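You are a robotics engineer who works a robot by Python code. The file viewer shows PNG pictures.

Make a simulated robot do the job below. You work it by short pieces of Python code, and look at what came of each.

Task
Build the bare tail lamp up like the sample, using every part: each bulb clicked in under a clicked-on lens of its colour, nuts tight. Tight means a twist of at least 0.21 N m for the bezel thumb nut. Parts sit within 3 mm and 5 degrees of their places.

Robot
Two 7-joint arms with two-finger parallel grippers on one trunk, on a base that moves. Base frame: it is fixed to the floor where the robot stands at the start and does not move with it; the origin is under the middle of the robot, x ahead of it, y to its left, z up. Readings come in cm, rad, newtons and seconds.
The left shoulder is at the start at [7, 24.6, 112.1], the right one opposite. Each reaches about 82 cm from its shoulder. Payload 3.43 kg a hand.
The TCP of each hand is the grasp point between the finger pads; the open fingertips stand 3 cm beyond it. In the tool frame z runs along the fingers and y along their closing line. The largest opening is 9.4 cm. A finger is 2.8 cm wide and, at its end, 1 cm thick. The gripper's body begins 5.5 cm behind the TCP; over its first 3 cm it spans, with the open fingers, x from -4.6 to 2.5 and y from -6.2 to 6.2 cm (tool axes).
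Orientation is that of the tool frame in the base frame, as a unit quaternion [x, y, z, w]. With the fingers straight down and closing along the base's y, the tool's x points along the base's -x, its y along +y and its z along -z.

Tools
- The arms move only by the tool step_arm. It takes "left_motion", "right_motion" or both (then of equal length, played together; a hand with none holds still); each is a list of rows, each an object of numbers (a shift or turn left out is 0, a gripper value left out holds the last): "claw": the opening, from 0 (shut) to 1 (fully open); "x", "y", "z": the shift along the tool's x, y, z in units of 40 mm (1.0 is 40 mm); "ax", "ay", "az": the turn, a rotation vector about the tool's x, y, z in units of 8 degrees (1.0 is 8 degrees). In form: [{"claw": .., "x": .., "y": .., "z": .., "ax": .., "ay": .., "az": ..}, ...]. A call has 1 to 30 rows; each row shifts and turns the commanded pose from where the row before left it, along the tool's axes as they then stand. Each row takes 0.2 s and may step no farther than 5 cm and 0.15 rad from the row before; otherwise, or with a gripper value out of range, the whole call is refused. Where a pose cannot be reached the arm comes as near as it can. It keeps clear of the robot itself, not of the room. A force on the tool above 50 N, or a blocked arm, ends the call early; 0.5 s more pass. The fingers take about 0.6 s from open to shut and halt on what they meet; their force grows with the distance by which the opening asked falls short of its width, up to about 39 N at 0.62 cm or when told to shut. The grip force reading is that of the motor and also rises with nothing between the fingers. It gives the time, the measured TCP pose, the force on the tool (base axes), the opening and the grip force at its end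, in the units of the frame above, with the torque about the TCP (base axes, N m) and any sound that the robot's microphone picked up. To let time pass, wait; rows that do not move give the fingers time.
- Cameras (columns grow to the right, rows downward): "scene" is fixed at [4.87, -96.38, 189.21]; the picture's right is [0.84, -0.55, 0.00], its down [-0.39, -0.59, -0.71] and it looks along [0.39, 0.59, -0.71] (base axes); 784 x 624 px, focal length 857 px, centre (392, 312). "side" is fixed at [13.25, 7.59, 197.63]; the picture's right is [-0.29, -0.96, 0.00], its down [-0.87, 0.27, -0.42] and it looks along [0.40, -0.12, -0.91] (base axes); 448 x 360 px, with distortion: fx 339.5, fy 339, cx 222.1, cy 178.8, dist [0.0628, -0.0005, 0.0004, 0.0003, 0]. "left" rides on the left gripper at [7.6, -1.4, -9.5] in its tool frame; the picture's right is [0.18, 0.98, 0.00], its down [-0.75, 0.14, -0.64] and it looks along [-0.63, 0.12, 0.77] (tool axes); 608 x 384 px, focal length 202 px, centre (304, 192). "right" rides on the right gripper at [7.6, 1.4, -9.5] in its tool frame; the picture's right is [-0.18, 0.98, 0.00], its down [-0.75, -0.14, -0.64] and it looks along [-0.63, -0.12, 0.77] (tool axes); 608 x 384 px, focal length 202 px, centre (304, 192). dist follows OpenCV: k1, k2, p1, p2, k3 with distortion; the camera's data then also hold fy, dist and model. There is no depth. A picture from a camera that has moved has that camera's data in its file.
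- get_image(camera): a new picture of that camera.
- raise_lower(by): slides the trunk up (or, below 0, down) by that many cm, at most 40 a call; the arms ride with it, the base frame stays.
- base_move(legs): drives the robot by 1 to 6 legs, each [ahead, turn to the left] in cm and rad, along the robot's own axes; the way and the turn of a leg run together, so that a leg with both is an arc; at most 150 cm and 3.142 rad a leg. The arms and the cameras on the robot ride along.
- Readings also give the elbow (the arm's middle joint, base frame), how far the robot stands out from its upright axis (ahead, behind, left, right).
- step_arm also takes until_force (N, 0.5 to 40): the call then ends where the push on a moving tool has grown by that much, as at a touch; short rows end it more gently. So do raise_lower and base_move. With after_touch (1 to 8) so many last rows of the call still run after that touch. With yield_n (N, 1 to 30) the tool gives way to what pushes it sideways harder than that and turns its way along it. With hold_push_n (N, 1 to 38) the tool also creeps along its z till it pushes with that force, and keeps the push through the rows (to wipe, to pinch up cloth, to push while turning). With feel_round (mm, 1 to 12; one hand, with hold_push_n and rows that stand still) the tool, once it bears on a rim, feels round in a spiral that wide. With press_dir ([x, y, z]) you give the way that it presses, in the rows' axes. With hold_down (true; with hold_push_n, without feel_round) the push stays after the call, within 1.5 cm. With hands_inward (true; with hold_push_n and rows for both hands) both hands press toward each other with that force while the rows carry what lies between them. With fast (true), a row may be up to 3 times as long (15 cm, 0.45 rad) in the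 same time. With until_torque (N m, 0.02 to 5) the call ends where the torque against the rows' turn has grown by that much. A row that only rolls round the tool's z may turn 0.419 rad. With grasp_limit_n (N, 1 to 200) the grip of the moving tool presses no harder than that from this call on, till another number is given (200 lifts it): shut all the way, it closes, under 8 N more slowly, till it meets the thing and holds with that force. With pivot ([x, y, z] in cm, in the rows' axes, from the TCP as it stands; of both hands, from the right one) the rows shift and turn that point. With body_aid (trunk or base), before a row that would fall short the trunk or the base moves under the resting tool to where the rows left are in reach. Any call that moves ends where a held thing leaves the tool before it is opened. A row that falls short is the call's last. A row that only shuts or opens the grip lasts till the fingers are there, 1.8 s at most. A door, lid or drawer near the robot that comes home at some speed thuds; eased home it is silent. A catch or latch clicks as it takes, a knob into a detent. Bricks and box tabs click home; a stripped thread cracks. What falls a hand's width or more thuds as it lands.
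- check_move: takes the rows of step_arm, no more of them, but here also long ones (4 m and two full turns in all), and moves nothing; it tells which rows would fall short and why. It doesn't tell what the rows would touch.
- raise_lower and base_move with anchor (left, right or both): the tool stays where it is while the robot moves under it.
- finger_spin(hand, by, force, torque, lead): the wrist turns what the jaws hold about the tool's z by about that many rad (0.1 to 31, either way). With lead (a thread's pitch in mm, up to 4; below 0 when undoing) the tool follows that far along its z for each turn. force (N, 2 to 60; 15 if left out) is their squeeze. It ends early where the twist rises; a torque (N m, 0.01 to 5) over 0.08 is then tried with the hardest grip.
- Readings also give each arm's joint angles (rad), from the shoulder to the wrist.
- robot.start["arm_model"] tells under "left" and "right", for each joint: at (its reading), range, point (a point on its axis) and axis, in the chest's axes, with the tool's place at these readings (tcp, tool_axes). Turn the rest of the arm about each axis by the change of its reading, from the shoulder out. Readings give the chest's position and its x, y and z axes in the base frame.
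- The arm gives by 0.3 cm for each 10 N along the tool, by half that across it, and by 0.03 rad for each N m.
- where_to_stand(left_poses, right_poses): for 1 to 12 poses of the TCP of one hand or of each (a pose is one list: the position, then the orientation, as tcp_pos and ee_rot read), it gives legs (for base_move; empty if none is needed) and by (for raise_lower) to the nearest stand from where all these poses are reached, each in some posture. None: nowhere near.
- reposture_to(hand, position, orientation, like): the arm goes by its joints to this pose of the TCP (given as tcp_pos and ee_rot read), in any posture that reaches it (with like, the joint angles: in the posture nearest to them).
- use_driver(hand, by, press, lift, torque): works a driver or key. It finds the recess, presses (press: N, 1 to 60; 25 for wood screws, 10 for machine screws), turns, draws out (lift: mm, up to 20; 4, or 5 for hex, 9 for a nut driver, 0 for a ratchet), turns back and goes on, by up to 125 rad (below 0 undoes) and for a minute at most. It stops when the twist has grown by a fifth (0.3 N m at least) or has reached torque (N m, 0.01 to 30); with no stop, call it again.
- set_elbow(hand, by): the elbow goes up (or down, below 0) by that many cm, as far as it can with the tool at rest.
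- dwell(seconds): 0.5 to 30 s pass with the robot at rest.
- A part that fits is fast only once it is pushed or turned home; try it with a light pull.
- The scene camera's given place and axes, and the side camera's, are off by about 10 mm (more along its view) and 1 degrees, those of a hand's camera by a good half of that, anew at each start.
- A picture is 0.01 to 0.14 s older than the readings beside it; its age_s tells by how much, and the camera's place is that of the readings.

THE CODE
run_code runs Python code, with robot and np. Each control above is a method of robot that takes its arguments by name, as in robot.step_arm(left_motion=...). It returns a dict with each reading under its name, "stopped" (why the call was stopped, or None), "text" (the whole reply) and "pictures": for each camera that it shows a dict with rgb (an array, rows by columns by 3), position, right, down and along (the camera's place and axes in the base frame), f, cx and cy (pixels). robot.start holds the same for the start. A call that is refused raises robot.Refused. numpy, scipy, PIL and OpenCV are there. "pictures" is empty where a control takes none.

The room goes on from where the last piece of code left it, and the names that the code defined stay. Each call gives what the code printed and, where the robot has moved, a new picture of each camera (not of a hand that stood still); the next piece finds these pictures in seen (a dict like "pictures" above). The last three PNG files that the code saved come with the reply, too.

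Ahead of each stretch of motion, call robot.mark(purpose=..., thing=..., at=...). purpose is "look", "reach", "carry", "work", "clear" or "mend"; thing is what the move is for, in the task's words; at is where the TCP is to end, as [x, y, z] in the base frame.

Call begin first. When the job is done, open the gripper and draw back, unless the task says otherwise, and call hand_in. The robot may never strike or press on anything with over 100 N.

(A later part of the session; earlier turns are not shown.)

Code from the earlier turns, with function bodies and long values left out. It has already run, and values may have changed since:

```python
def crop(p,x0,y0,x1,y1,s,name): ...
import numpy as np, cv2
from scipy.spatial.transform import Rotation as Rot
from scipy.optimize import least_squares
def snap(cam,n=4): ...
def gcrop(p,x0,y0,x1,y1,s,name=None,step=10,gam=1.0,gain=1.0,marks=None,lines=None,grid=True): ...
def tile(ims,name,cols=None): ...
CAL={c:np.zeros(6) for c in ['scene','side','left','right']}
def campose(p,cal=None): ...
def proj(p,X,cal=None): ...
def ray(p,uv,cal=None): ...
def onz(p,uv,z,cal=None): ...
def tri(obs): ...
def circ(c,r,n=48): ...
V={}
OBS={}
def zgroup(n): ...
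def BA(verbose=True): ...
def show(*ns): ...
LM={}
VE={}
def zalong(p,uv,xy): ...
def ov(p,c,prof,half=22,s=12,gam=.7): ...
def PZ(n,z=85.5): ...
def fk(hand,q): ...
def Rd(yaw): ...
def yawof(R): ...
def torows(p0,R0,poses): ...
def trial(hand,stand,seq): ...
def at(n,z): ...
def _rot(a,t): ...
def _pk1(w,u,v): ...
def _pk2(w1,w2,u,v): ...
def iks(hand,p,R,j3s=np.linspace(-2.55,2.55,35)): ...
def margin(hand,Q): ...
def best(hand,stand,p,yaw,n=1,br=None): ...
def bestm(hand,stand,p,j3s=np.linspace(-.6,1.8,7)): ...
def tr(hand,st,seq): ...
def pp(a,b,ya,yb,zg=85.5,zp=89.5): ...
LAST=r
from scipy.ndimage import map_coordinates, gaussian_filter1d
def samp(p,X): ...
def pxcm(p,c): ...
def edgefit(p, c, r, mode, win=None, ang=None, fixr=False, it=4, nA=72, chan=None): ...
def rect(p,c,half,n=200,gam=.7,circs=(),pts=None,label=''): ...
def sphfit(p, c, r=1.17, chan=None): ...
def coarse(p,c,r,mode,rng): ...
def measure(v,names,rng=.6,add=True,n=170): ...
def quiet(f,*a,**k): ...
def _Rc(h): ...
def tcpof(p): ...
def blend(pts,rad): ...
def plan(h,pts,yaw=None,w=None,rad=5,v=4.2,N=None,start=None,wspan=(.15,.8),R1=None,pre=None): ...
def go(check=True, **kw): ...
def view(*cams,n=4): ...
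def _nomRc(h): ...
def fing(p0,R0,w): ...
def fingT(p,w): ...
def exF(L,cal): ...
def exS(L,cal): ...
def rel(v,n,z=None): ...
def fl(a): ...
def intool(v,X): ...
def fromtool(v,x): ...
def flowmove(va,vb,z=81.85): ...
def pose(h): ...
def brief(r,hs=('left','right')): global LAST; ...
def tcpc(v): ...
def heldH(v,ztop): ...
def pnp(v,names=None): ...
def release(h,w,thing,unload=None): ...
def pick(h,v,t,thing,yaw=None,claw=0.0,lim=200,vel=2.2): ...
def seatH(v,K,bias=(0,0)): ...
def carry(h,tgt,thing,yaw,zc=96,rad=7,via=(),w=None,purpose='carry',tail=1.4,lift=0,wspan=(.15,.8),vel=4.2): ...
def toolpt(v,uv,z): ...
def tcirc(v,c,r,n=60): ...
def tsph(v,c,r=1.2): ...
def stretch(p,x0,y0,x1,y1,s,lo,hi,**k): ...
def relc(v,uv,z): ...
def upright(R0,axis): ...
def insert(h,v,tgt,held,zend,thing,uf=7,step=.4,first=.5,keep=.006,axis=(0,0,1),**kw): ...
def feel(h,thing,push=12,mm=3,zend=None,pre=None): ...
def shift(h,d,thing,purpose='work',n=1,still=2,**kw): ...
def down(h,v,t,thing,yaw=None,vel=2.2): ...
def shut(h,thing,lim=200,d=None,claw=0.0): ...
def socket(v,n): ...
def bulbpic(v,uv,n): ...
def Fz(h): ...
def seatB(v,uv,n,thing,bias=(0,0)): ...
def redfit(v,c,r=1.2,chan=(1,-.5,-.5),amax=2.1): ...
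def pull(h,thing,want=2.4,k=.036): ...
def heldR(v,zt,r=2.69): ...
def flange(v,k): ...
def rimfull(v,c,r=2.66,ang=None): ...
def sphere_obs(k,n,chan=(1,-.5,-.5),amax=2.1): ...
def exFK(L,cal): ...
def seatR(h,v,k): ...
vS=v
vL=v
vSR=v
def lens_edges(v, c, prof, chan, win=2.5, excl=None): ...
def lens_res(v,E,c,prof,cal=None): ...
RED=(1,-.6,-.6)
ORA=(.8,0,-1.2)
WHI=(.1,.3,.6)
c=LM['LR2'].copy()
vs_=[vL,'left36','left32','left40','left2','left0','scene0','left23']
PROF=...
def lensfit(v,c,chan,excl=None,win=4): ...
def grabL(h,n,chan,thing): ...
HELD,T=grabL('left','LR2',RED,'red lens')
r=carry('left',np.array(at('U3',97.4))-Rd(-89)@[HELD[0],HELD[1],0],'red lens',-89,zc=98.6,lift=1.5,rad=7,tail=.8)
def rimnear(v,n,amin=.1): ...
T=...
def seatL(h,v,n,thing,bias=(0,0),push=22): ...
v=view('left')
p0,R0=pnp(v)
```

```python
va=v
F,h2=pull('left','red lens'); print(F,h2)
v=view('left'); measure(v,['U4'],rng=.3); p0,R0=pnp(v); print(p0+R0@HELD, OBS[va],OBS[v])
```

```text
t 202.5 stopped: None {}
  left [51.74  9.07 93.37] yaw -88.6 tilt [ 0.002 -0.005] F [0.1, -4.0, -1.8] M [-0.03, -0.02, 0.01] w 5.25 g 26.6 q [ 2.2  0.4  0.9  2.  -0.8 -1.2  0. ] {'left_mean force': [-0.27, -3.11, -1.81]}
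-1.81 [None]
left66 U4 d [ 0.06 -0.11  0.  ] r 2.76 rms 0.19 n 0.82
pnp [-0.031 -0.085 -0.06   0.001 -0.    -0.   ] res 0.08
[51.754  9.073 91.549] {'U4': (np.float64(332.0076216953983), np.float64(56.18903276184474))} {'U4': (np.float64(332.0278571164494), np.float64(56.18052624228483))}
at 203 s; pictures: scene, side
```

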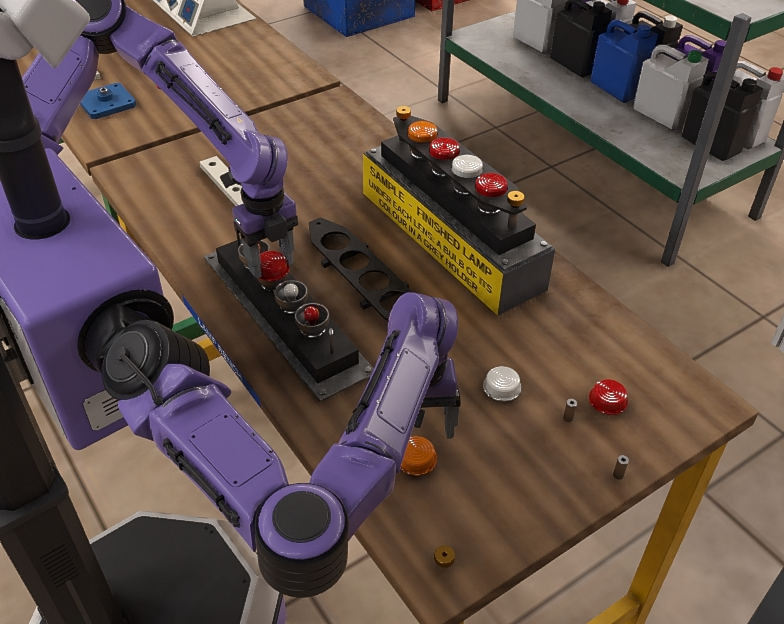

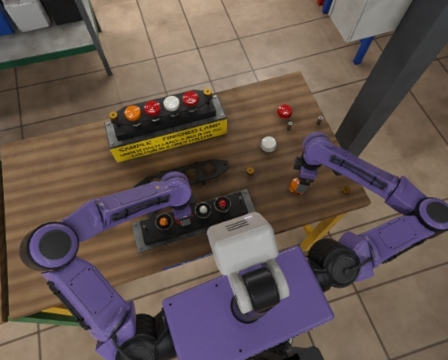

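```python
release('left',7.6,'red lens')
robot.mark(purpose='clear',thing='red lens',at=[58,46,99])
p0=pose('left')[0]
r=go(left=dict(pts=[[p0[0],p0[1],99],[58,46,99]],rad=[(2.2,8)],w=9.4,wspan=(.3,.8)))
vs=view('scene'); c,a=lensfit(vs,LM['K3']+[0,0,5.86],RED)
HELD,T=grabL('right','LO',ORA,'orange lens')
r=carry('right',np.array(at('U4',97.4))-Rd(91)@[HELD[0],HELD[1],0],'orange lens',91,zc=98.6,via=[[55,-10,98.6]],lift=1.5,rad=7,tail=.8)
if r:
    v=view('right'); T.append(rimnear(v,'U4',.45)); c3,b=lensfit(v,LM['K3']+[0,0,5.86],RED); print(pnp(v)[0]); tile([a]+T+[b],'a.png',4)
```

```text
t 203.9 stopped: None {}
  left [51.73  9.07 93.35] yaw -88.6 tilt [ 0.003 -0.004] F [0.4, -0.8, 0.3] M [-0.04, -0.01, 0.01] w 7.64 g 0.1 q [ 2.2  0.4  0.9  2.  -0.8 -1.2  0. ] {'left_mean force': [0.44, -0.34, 0.38]}
t 206.9 stopped: None {}
  left [58.3  45.98 99.07] yaw -89.1 tilt [-0.002 -0.003] F [0.2, 0.2, 0.3] M [0.01, -0.04, -0.02] w 9.39 g 0.1 q [ 2.4  1.2  0.7  1.7 -0.7 -1.8 -0.7] {}
lens [51.75   9.171 91.549] dr -0.002 rms 0.15 [31, 29]
lens [ 53.048 -33.82   84.608] dr 0.001 rms 0.69 [31, 28]
pnp [ 0.057  0.056  0.08  -0.     0.001  0.   ] res 0.11
[ 53.054 -33.709  84.608]
t 209.4 stopped: None {}
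  right [ 53.02 -33.86  86.35] yaw 60.3 tilt [ 0.004 -0.002] F [0.0, -0.6, 0.9] M [0.01, 0.0, 0.03] w 5.27 g 26.9 q [ 2.1  1.6  0.8  2.2 -1.2 -1.7  0.1] {'right_mean force': [-0.17, 0.04, 0.12]}
lens [ 53.075 -33.722  84.568] dr 0.020 rms 0.34 [20, 21]
held [-0.181 -0.037  1.775]
t 213.8 stopped: None {}
  right [51.91 15.74 97.77] yaw 90.8 tilt [-0.003 -0.   ] F [0.9, -0.7, -0.6] M [-0.02, -0.02, -0.02] w 5.27 g 26.9 q [ 2.  -0.   1.3  1.5 -0.7 -1.6  0.4] {}
rim [51.793 15.829 89.31 ] 0.09 1.0
lens [51.921  9.228 91.549] dr 0.063 rms 0.50 [14, 21]
pnp [ 0.06   0.003  0.016 -0.     0.     0.   ] res 0.02
[51.897 15.751 97.775]
at 214 s; pictures: scene, right, left, side, a.png
```

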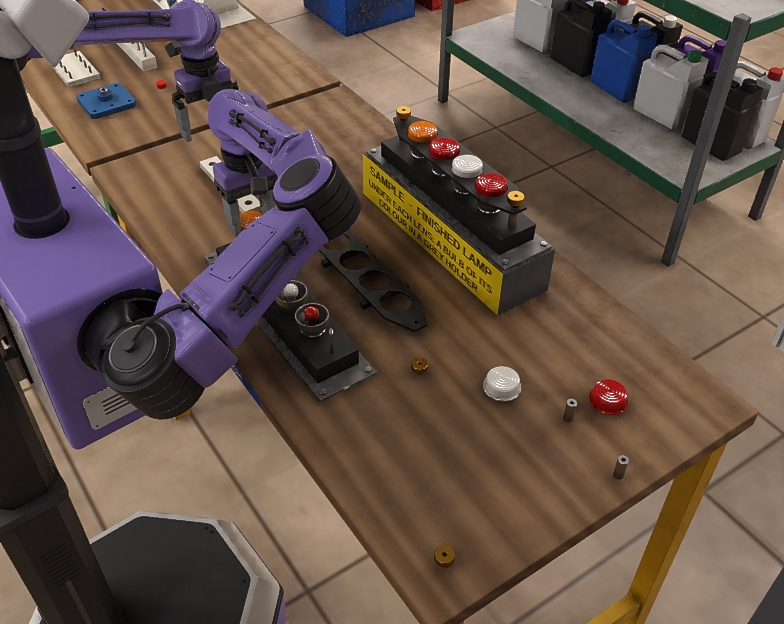

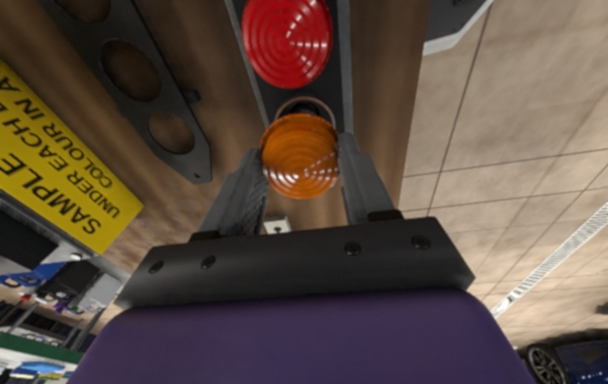

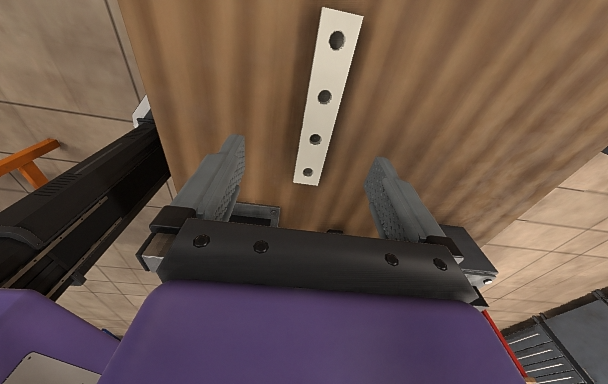

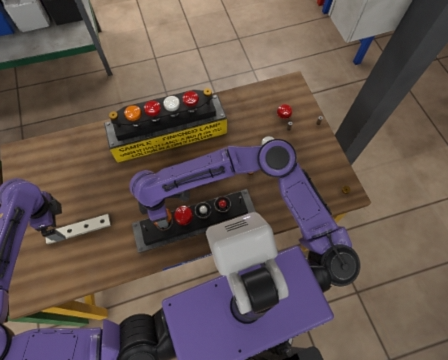

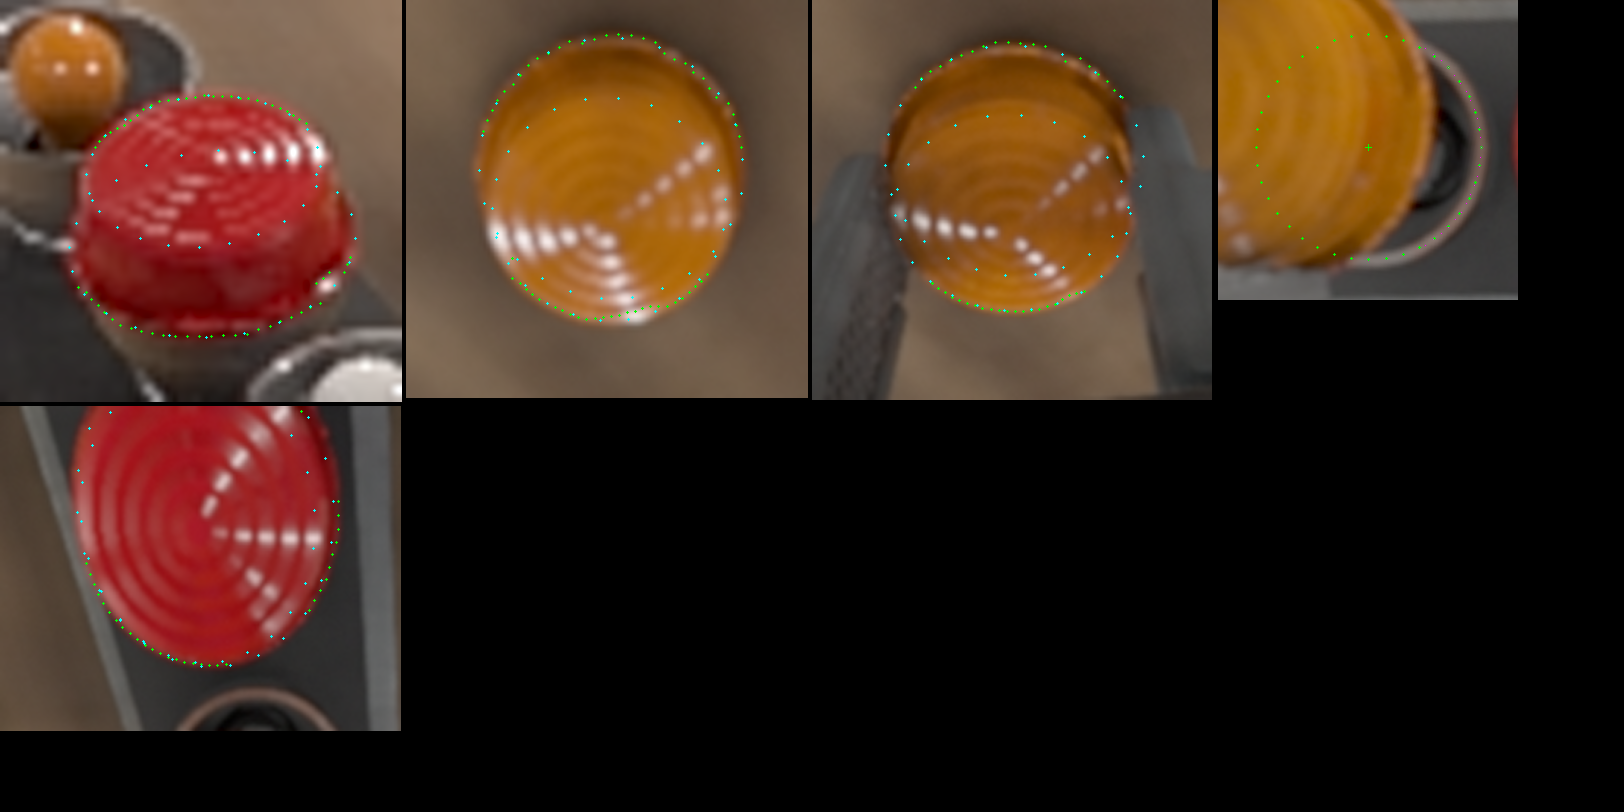

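```python
def finishL(h,v,n,thing,bias=(0,0)):
    hd,d=seatL(h,v,n,thing,bias)
    if 'snap' not in hd and d<.45:
        r=shift(h,np.array([0,0,-d-.55]),thing,n=3,still=2,until_force=22); hd.append(r.get('heard'))
    if 'snap' not in hd: return False
    F,h2=pull(h,thing); print('pull',F,h2)
    return F<-1.3 and not any(h2)
ok=finishL('right',v,'U4','orange lens',(-.02,0))
if ok:
    p0,R0=pose('right'); print('lens at',p0+R0@HELD)
    release('right',7.8,'orange lens')
    r=carry('right',at('LW',92),'white lens',60,zc=97.5,purpose='reach',lift=2.6,rad=6)
    vs=view('scene'); c,a=lensfit(vs,LM['K4']+[0,0,5.86],ORA); v=view('right'); c,b=lensfit(v,LM['LW'],WHI); print(LM['LW']); tile([a,b],'a.png')
```

```text
shift [-0.21 -0.08] to [51.69 15.67]
t 216.9 stopped: stopped in row 12 (right hand): the force on the tool changed by as much as was asked; the commanded pose now lies on the row's line, as far along as the tool got {'heard': 'snap'}
  right [51.61 15.71 93.28] yaw 90.7 tilt [-0.001  0.001] F [-0.5, -1.2, 0.0] M [0.04, -0.1, -0.01] w 5.27 g 26.4 q [ 1.9 -0.1  1.3  1.5 -0.8 -1.5  0.4] {}
above seat 0.05
t 217.8 stopped: None {}
  right [51.61 15.7  93.28] yaw 90.7 tilt [-0.001  0.001] F [1.4, 1.9, -1.9] M [0.07, -0.15, -0.03] w 5.27 g 26.6 q [ 1.9 -0.1  1.3  1.5 -0.8 -1.5  0.4] {'right_mean force': [0.17, 1.21, -2.06]}
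pull -2.06 [None]
lens at [51.643 15.883 91.503]
t 218.4 stopped: None {}
  right [51.6  15.68 93.43] yaw 90.6 tilt [0.001 0.004] F [-0.2, -1.2, -0.1] M [0.03, 0.0, 0.0] w 7.8 g 0.0 q [ 1.9 -0.1  1.3  1.5 -0.8 -1.5  0.4] {'right_mean force': [0.46, 0.44, -1.26]}
t 222.5 stopped: None {}
  right [ 73.19 -29.65  91.96] yaw 60.1 tilt [-0.004  0.   ] F [-0.5, -0.8, -0.5] M [-0.02, -0.01, -0.02] w 7.8 g 0.1 q [ 1.9  0.9  1.1  1.4 -0.8 -1.6 -0.1] {}
lens [51.709 15.857 91.549] dr 0.010 rms 0.24 [22, 29]
lens [ 72.967 -29.578  84.608] dr 0.060 rms 0.17 [31, 29]
[ 72.91  -29.557  84.608]
at 222 s; pictures: scene, right, side, a.png
```

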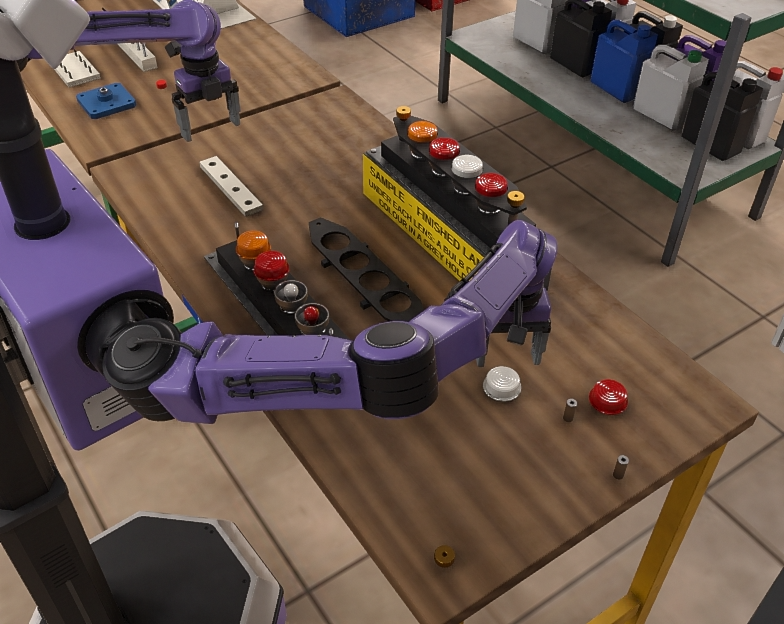

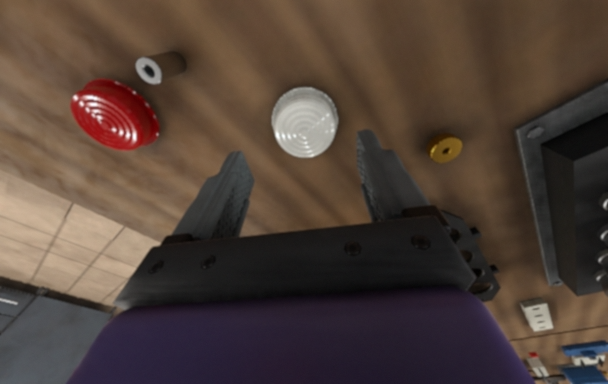

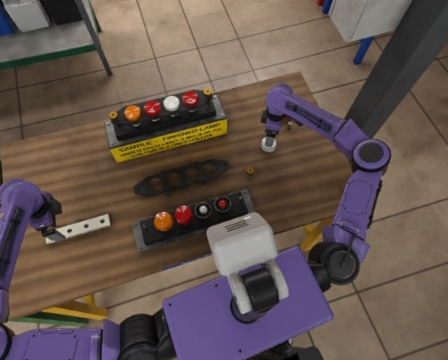

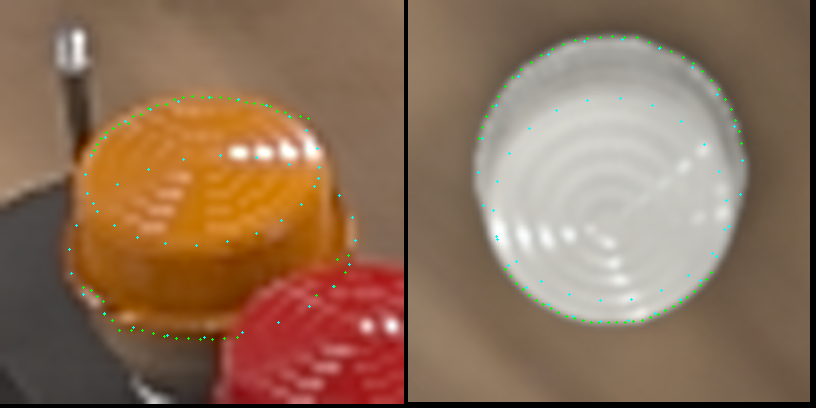

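```python
HELD,T=grabL('right','LW',WHI,'white lens')
r=carry('right',np.array(at('U2',97.4))-Rd(91)@[HELD[0],HELD[1],0],'white lens',91,zc=98.4,lift=1.5,rad=7,tail=.8)
if r:
    v=view('right'); T+=measure(v,['U1'],rng=.3,n=300); T.append(rimnear(v,'U2',.45)); print(pnp(v)[0]); tile(T,'a.png',4)
```

```text
lens [ 72.966 -29.577  84.608] dr 0.060 rms 0.18 [31, 29]
pnp [ 0.045 -0.008 -0.046 -0.     0.     0.   ] res 0.06
[ 72.914 -29.561  84.608]
t 225.1 stopped: None {}
  right [ 73.01 -29.42  86.55] yaw 60.2 tilt [-0.001 -0.003] F [0.3, 0.0, 0.3] M [-0.02, -0.01, -0.02] w 5.22 g 26.8 q [ 1.8  0.9  1.1  1.4 -0.9 -1.5 -0.1] {'right_mean force': [0.2, -0.05, 0.07]}
lens [ 72.961 -29.565  84.692] dr 0.034 rms 0.11 [21, 21]
held [ 0.108 -0.036  1.918]
t 228.9 stopped: None {}
  right [51.78  2.38 97.33] yaw 90.8 tilt [ 0.004 -0.003] F [0.1, 1.1, -0.3] M [0.02, -0.01, 0.01] w 5.2 g 26.4 q [ 2.   0.4  1.3  2.  -0.8 -1.6  0.4] {}
right75 U1 d [ 0.05 -0.07  0.  ] r 2.72 rms 0.08 n 0.74
rim [51.944  2.375 89.31 ] 0.12 1.0
pnp [0.05  0.034 0.059 0.    0.    0.   ] res 0.04
[51.742  2.389 97.319]
at 229 s; pictures: scene, right, side, a.png
```

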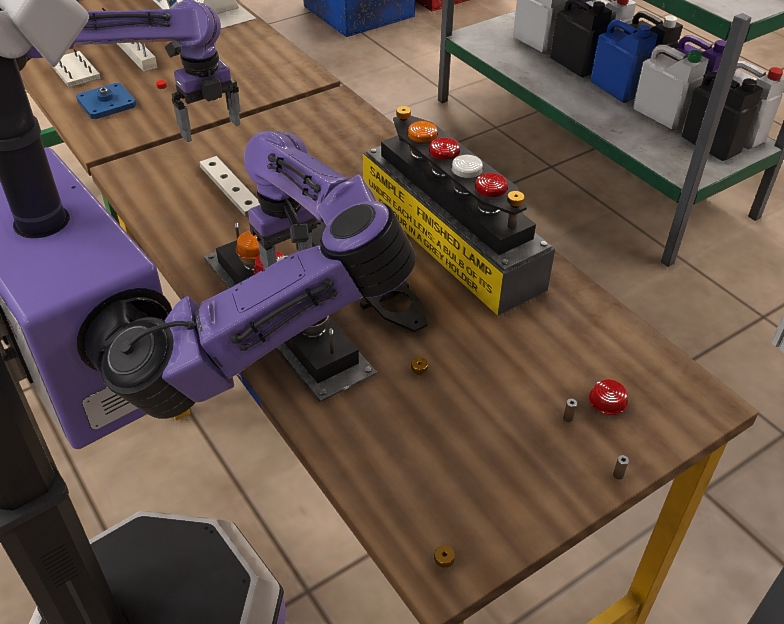

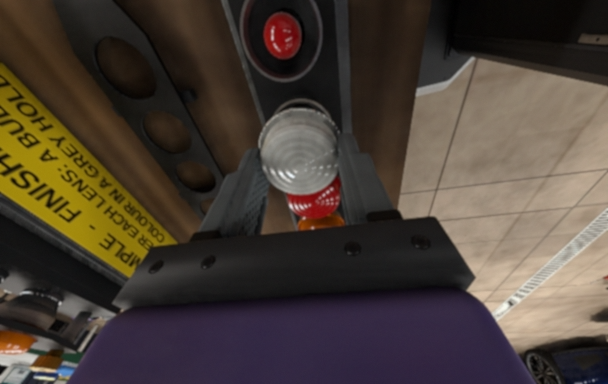

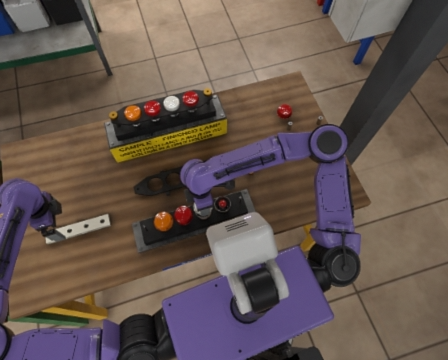

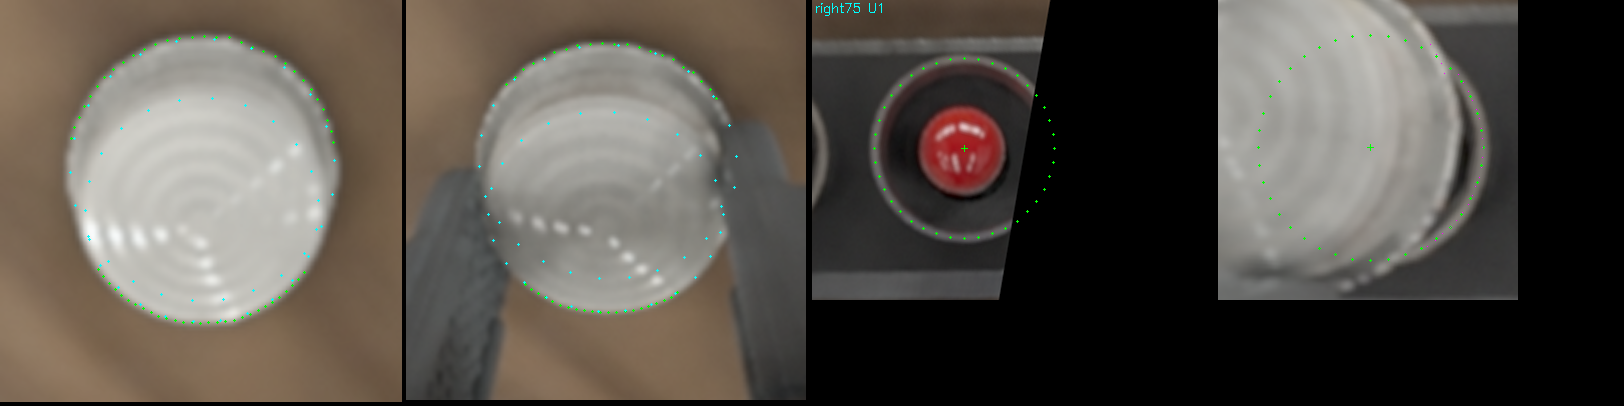

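```python
ok=finishL('right',v,'U2','white lens',(0,-.06))
if ok:
    p0,R0=pose('right'); print('lens at',p0+R0@HELD)
    release('right',7.8,'white lens')
def tr2(hand,adv,seq,dh=0):
    x,y,hd=LAST['robot x, y, heading']; d=adv*np.array([np.cos(hd),np.sin(hd),0]); p0,R0=pose(hand)
    Rb=Rot.from_euler('z',-dh).as_matrix(); b=np.array([x,y,0])
    try: return robot.check_move(**{hand+'_motion':torows(p0,R0,[(b+Rb@(np.array(p)-d-b),Rb@Rd(yw)) for p,yw in seq])})['text'][:260]
    except robot.Refused as e: return 'REF '+str(e)
print(LAST['robot x, y, heading'],LAST['chest position'])
for adv in (5,6,7):
    print(adv,tr2('right',adv,[(at('U2',98),91)]+pp('LR1','K1',45,91,86.4,93)+pp('P2','SLt',30,60,87,91)))
    print(adv,tr2('right',adv,[(at('U2',98),91)]+pp('P1','SRt',30,30,87,91)+pp('N2','SRt',0,30,85.5,93)))
```

```text
shift [0.12 0.1 ] to [51.86  2.48]
t 231.8 stopped: stopped in row 11 (right hand): the force on the tool changed by as much as was asked; the commanded pose now lies on the row's line, as far along as the tool got {'heard': 'snap'}
  right [51.83  2.5  93.55] yaw 90.9 tilt [ 0.001 -0.003] F [0.6, -4.4, 1.0] M [-0.08, 0.0, 0.02] w 5.2 g 27.0 q [ 2.   0.4  1.2  2.  -0.9 -1.5  0.4] {}
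above seat 0.18
t 232.6 stopped: None {}
  right [51.76  2.51 93.54] yaw 90.9 tilt [ 0.001 -0.001] F [1.7, -3.5, -2.9] M [-0.25, -0.11, 0.0] w 5.2 g 27.5 q [ 2.   0.4  1.2  2.  -0.9 -1.5  0.4] {'right_mean force': [1.59, -4.41, -2.83]}
pull -2.83 [None]
lens at [51.802  2.396 91.62 ]
t 234.1 stopped: None {}
  right [51.76  2.52 93.52] yaw 90.9 tilt [ 0.001 -0.002] F [0.7, 0.7, 0.4] M [0.0, 0.01, 0.01] w 7.8 g 0.0 q [ 2.   0.4  1.2  2.  -0.9 -1.5  0.4] {'right_mean force': [-0.05, -0.46, 0.33]}
[12.7, 0.19, 0.083] [12.41, 0.55, 112.4]
5 every row is in reach
5 right hand would fall short: row 8, 11 (row 8: joint 4 at its end (1 is at the shoulder); short by 31.2 cm and 0.401 rad; another posture of the arm reaches the last pose; with body_aid the robot looks for a place from which the rows are in reach)
6 every row is in reach
6 right hand would fall short: row 8, 9, 10, 11, 12, 13 (row 8: joint 4 at its end (1 is at the shoulder); short by 33.7 cm and 0.436 rad; another posture of the arm reaches the last pose; with body_aid the robot looks for a place from which the rows are in reac
7 every row is in reach
7 right hand would fall short: row 8, 9, 10, 11 (row 8: joint 4 at its end (1 is at the shoulder); short by 35.8 cm and 0.471 rad; another posture of the arm reaches the last pose; with body_aid the robot looks for a place from which the rows are in reach)
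at 234 s; pictures: scene, right, side
```

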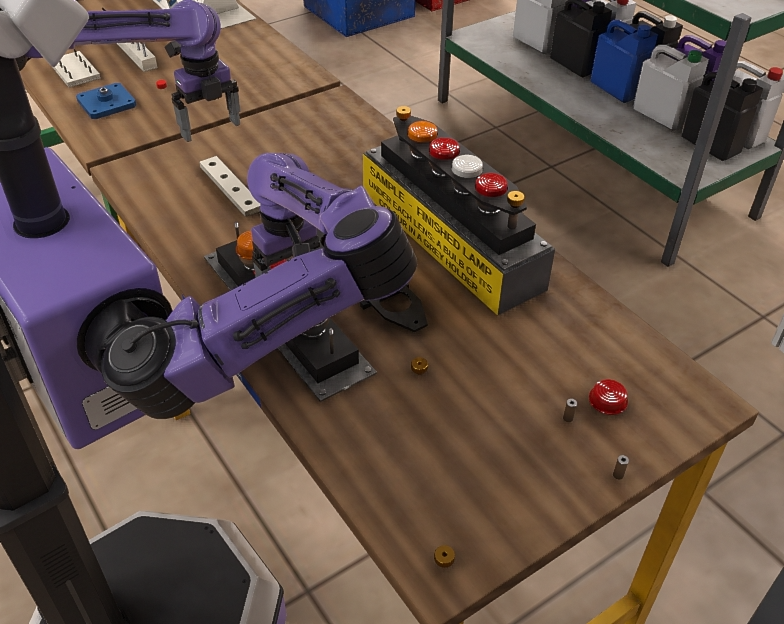

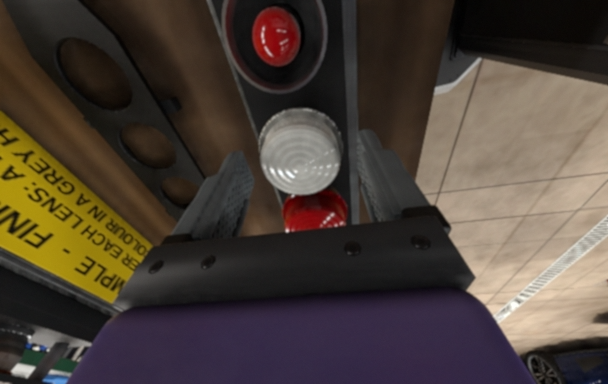

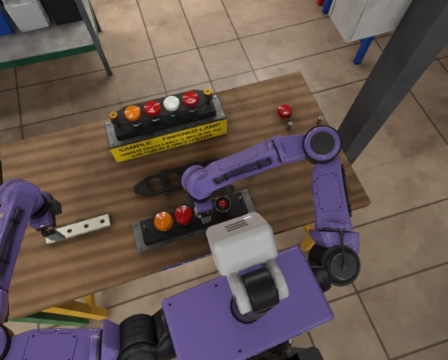

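```python
via=[([57,-25,97],20),([53,-42,95],0)]
for adv in (4.5,5.5,6.5):
    print(adv,tr2('right',adv,[(at('U2',98),91)]+pp('LR1','K1',45,91,86.4,93)))
    print(adv,tr2('right',adv,[(at('U2',98),91)]+pp('N1','SLt',30,30,85.5,93)+[([57,0,98],30)]+via+[(at('N2',91),0),(at('N2',85.5),0),(at('N2',92),0)]+via[::-1]+[(at('SRt',98),0),(at('SRt',94),0)]))
    print(adv,tr2('left',adv,[([69,6,99],-89),([69,6,85.5],-89),([69,6,98],-89),([51.8,5.7,98],-89),([51.8,5.7,92],-89)]))
```

```text
4.5 every row is in reach
4.5 every row is in reach
4.5 left hand would fall short: row 4, 5 (row 4: the arm would meet the other arm; short by 13.2 cm and 0.0 rad; the last pose is in reach with the trunk moved by -30.0 cm; with body_aid the robot looks for a place from which the rows are in reach)
5.5 every row is in reach
5.5 every row is in reach
5.5 left hand would fall short: row 4, 5 (row 4: the arm would meet the other arm; short by 14.0 cm and 0.0 rad; the last pose is in reach with the trunk moved by -30.0 cm; with body_aid the robot looks for a place from which the rows are in reach)
6.5 every row is in reach
6.5 every row is in reach
6.5 left hand would fall short: row 4, 5 (row 4: the arm would meet the other arm; short by 15.0 cm and 0.0 rad; the last pose is in reach with the trunk moved by -30.0 cm; with body_aid the robot looks for a place from which the rows are in reach)
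at 234 s; pictures: scene, side
```

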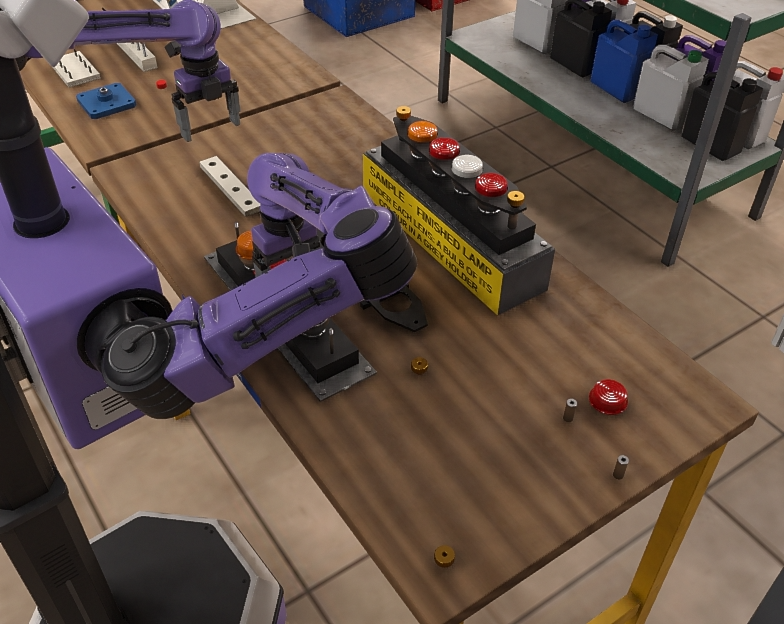

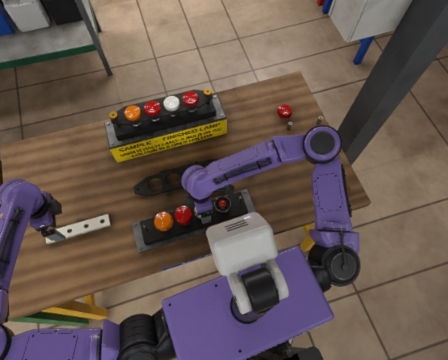

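```python
tgt=LM['LR1']*[1,1,0]+[0,0,92.6]; d=5.5*np.array([np.cos(.083),np.sin(.083),0])
r=carry('right',tgt-d,'red lens',45,zc=97.5,purpose='reach',lift=2.6,rad=8,tail=.5)
if r:
    robot.mark(purpose='reach',thing='red lens',at=fl(tgt))
    r=brief(robot.base_move(legs=[[5.3,0]]),('right','left')); print(r['robot x, y, heading'],r['chest axes'])
    v,vs=view('right','scene'); c,b=lensfit(v,LM['LR1'],RED); print(LM['LR1']); c,a=lensfit(vs,LM['K2']+[0,0,5.86],WHI); tile([a,b],'a.png')
```

```text
t 238.3 stopped: None {}
  right [ 80.43 -41.26  92.23] yaw 45.3 tilt [-0.007  0.006] F [0.2, -0.5, -0.2] M [0.01, 0.02, -0.05] w 7.8 g 0.0 q [ 1.7  0.6  1.1  0.5 -0.6 -1.8 -0.3] {}
t 240.2 stopped: None {}
  right [ 85.69 -40.92  92.14] yaw 45.2 tilt [-0.005  0.007] F [0.5, -0.3, 0.3] M [0.02, 0.0, -0.01] w 7.8 g 0.0 q [ 1.7  0.6  1.1  0.5 -0.6 -1.7 -0.3] {}
  left [63.72 46.26 98.95] yaw -89.2 tilt [-0.004 -0.001] F [0.5, 0.1, 0.4] M [-0.02, 0.02, 0.01] w 9.39 g 0.0 q [ 2.4  1.2  0.7  1.7 -0.7 -1.8 -0.7] {}
[17.58, 1.08, 0.08] [[0.9969, 0.0791, -0.0015], [-0.0791, 0.9969, 0.0], [0.0015, 0.0002, 1.0]]
lens [ 85.601 -41.161  84.608] dr -0.012 rms 0.20 [31, 26]
[ 85.503 -41.039  84.608]
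lens [51.887  2.388 91.549] dr 0.061 rms 0.18 [29, 29]
at 240 s; pictures: scene, right, left, side, a.png
```

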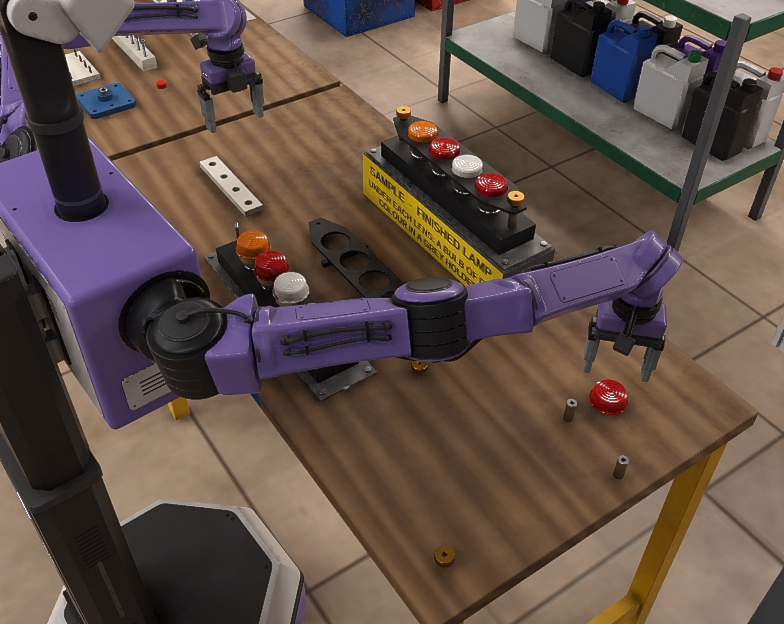

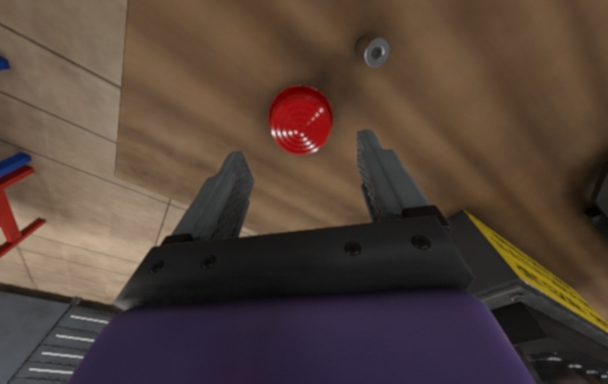

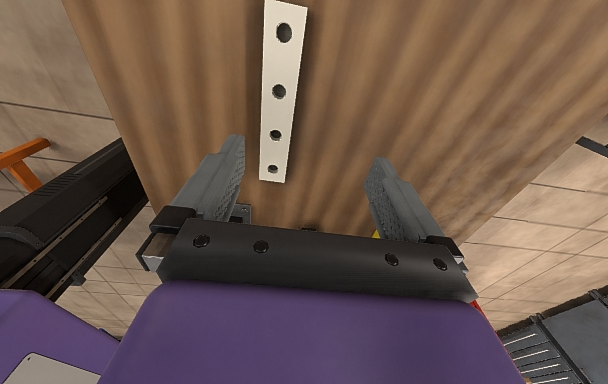

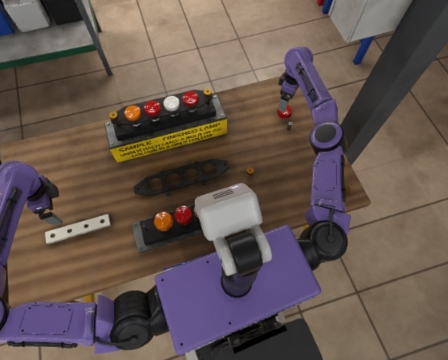

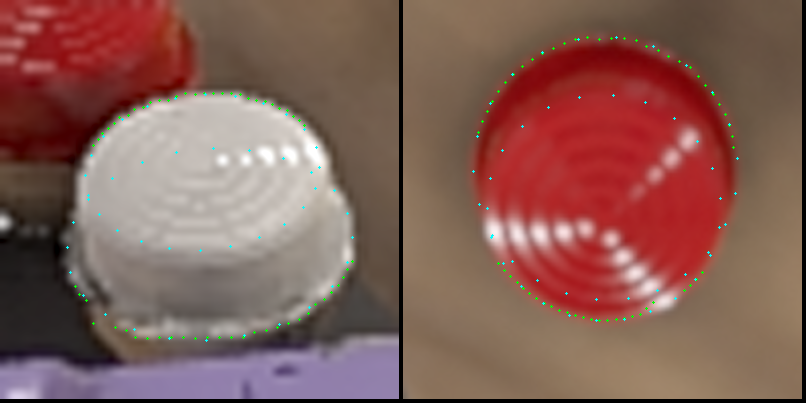

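```python
print(tr2('right',0,[(at('LR1',86.4),45)]))
HELD,T=grabL('right','LR1',RED,'red lens')
if 5.0<LAST['right_grip_width']<5.5:
    r=carry('right',np.array(at('U1',97.6))-Rd(91)@[HELD[0],HELD[1],0],'red lens',91,zc=98.6,lift=1.5,rad=7,tail=.8)
    if r:
        v=view('right'); T.append(rimnear(v,'U1',.45)); print(pnp(v)[0]); tile(T,'a.png',4)
```

```text
every row is in reach
lens [ 85.604 -41.161  84.608] dr -0.012 rms 0.20 [31, 26]
pnp [ 0.127 -0.013 -0.034 -0.     0.001  0.   ] res 0.18
[ 85.508 -41.054  84.608]
t 242.9 stopped: None {}
  right [ 85.47 -41.27  86.6 ] yaw 45.2 tilt [-0.001  0.002] F [-0.5, 0.0, -0.1] M [-0.03, -0.02, -0.03] w 5.29 g 27.2 q [ 1.6  0.6  1.   0.5 -0.6 -1.6 -0.4] {'right_mean force': [-0.02, -0.32, 0.18]}
lens [ 85.546 -41.136  84.706] dr -0.012 rms 0.19 [21, 21]
held [-0.192 -0.018  1.947]
t 247.3 stopped: None {}
  right [52.13 -4.45 97.38] yaw 91.1 tilt [-0.002 -0.004] F [-0.2, -0.7, -1.1] M [0.02, -0.01, 0.02] w 5.29 g 27.3 q [ 2.2  0.6  1.2  2.3 -0.8 -1.5  0.4] {}
rim [52.086 -4.448 89.31 ] 0.12 1.0
pnp [ 0.012 -0.044 -0.05   0.    -0.    -0.   ] res 0.1
[52.122 -4.501 97.355]
at 247 s; pictures: scene, right, side, a.png
```

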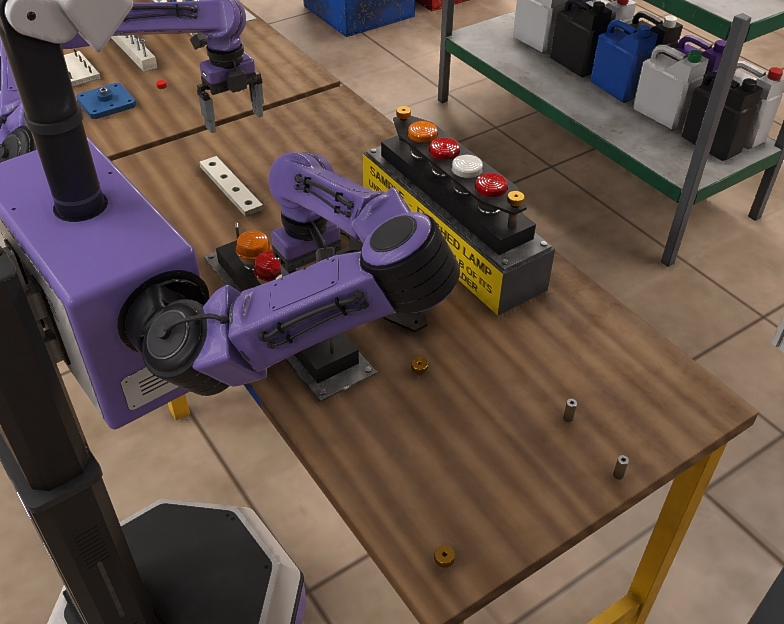

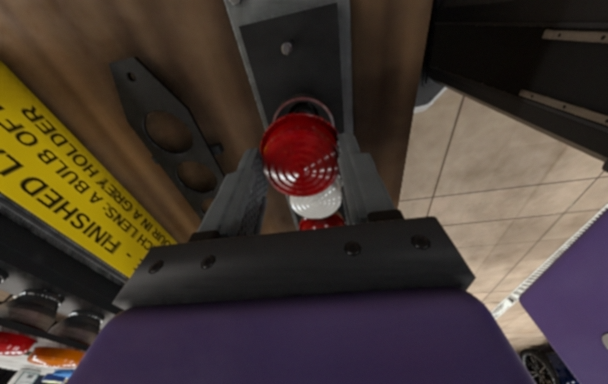

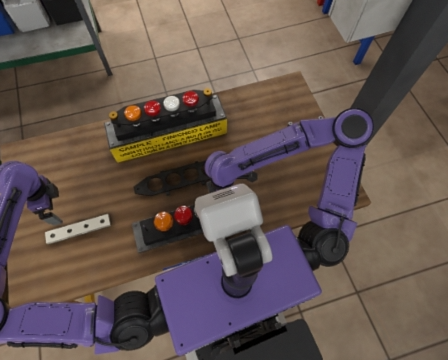

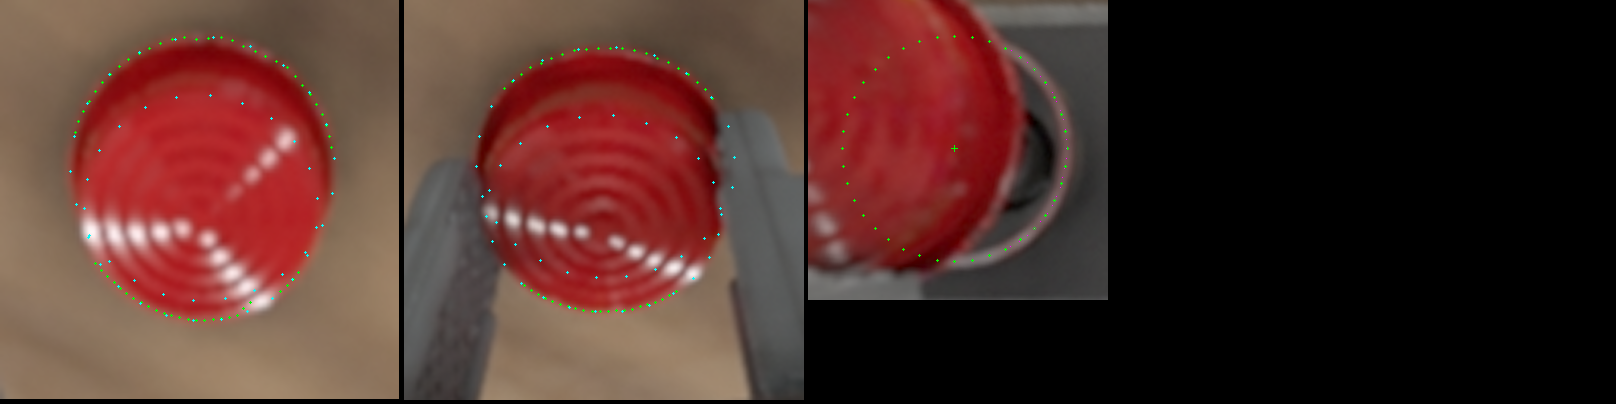

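```python
vSR2=v
ok=finishL('right',v,'U1','red lens',(0,0.0))
if ok:
    p0,R0=pose('right'); print('lens at',p0+R0@HELD)
    release('right',7.8,'red lens')
    r=carry('right',at('P2',92.3),'spacer',45,zc=97.5,purpose='reach',lift=2.6,rad=7,w=3.6,wspan=(.3,.8))
    v,vs=view('right','scene'); T=measure(v,['P2'],rng=.5,n=250); c,a=lensfit(vs,LM['K1']+[0,0,5.86],RED); tile([a]+T,'a.png')
def studpic(k,n,half=1.2,s=380):
    p=V[k]; cal=CAL[p['cam']]+VE.get(k,0); b,t=LM[n+'b'],LM[n+'t']; U=proj(p,np.array([b,t]),cal); h=half*pxcm(p,t); u=U.mean(0); H=np.abs(U[0]-U[1]).max()/2+h
    return gcrop(p,u[0]-H,u[1]-H,u[0]+H,u[1]+H,s/(2*H),marks=U,gam=.55,step=5)
tile([studpic(vS,'SL'),studpic('left42','SL'),studpic('left36','SL'),studpic('left43','SL'),studpic('right4','SL'),studpic(vSR,'SR'),studpic(vSR2,'SR'),studpic('right20','SR'),studpic('right17','SR'),studpic('scene2','SR')],'b.png',5)
```

```text
shift [-0.06 -0.19] to [52.06 -4.69]
t 250.2 stopped: stopped in row 11 (right hand): the force on the tool changed by as much as was asked; the commanded pose now lies on the row's line, as far along as the tool got {'heard': 'snap'}
  right [51.95 -4.64 93.57] yaw 91.1 tilt [0.001 0.001] F [1.1, 5.2, -1.5] M [0.14, -0.06, 0.01] w 5.29 g 26.9 q [ 2.1  0.6  1.1  2.3 -0.9 -1.4  0.4] {}
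above seat 0.17
pull -1.5 []
lens at [51.969 -4.441 91.619]
t 251.6 stopped: None {}
  right [51.95 -4.77 93.48] yaw 91.1 tilt [0.001 0.003] F [0.0, -0.6, 0.0] M [-0.01, -0.03, 0.03] w 7.81 g 0.1 q [ 2.1  0.6  1.1  2.3 -0.9 -1.4  0.4] {'right_mean force': [0.29, 0.91, 0.26]}
t 255.8 stopped: None {}
  right [ 76.98 -52.59  92.62] yaw 45.0 tilt [ 0.003 -0.004] F [0.3, 0.1, 0.1] M [0.0, 0.01, 0.0] w 3.59 g 0.0 q [ 1.9  1.1  0.9  1.  -0.7 -1.7 -0.4] {}
right80 P2 d [ 0.08 -0.03  0.  ] r 0.79 rms 0.42 n 1.00
lens [51.978 -4.45  91.549] dr -0.010 rms 0.21 [31, 29]
at 256 s; pictures: scene, right, side, a.png, b.png
```

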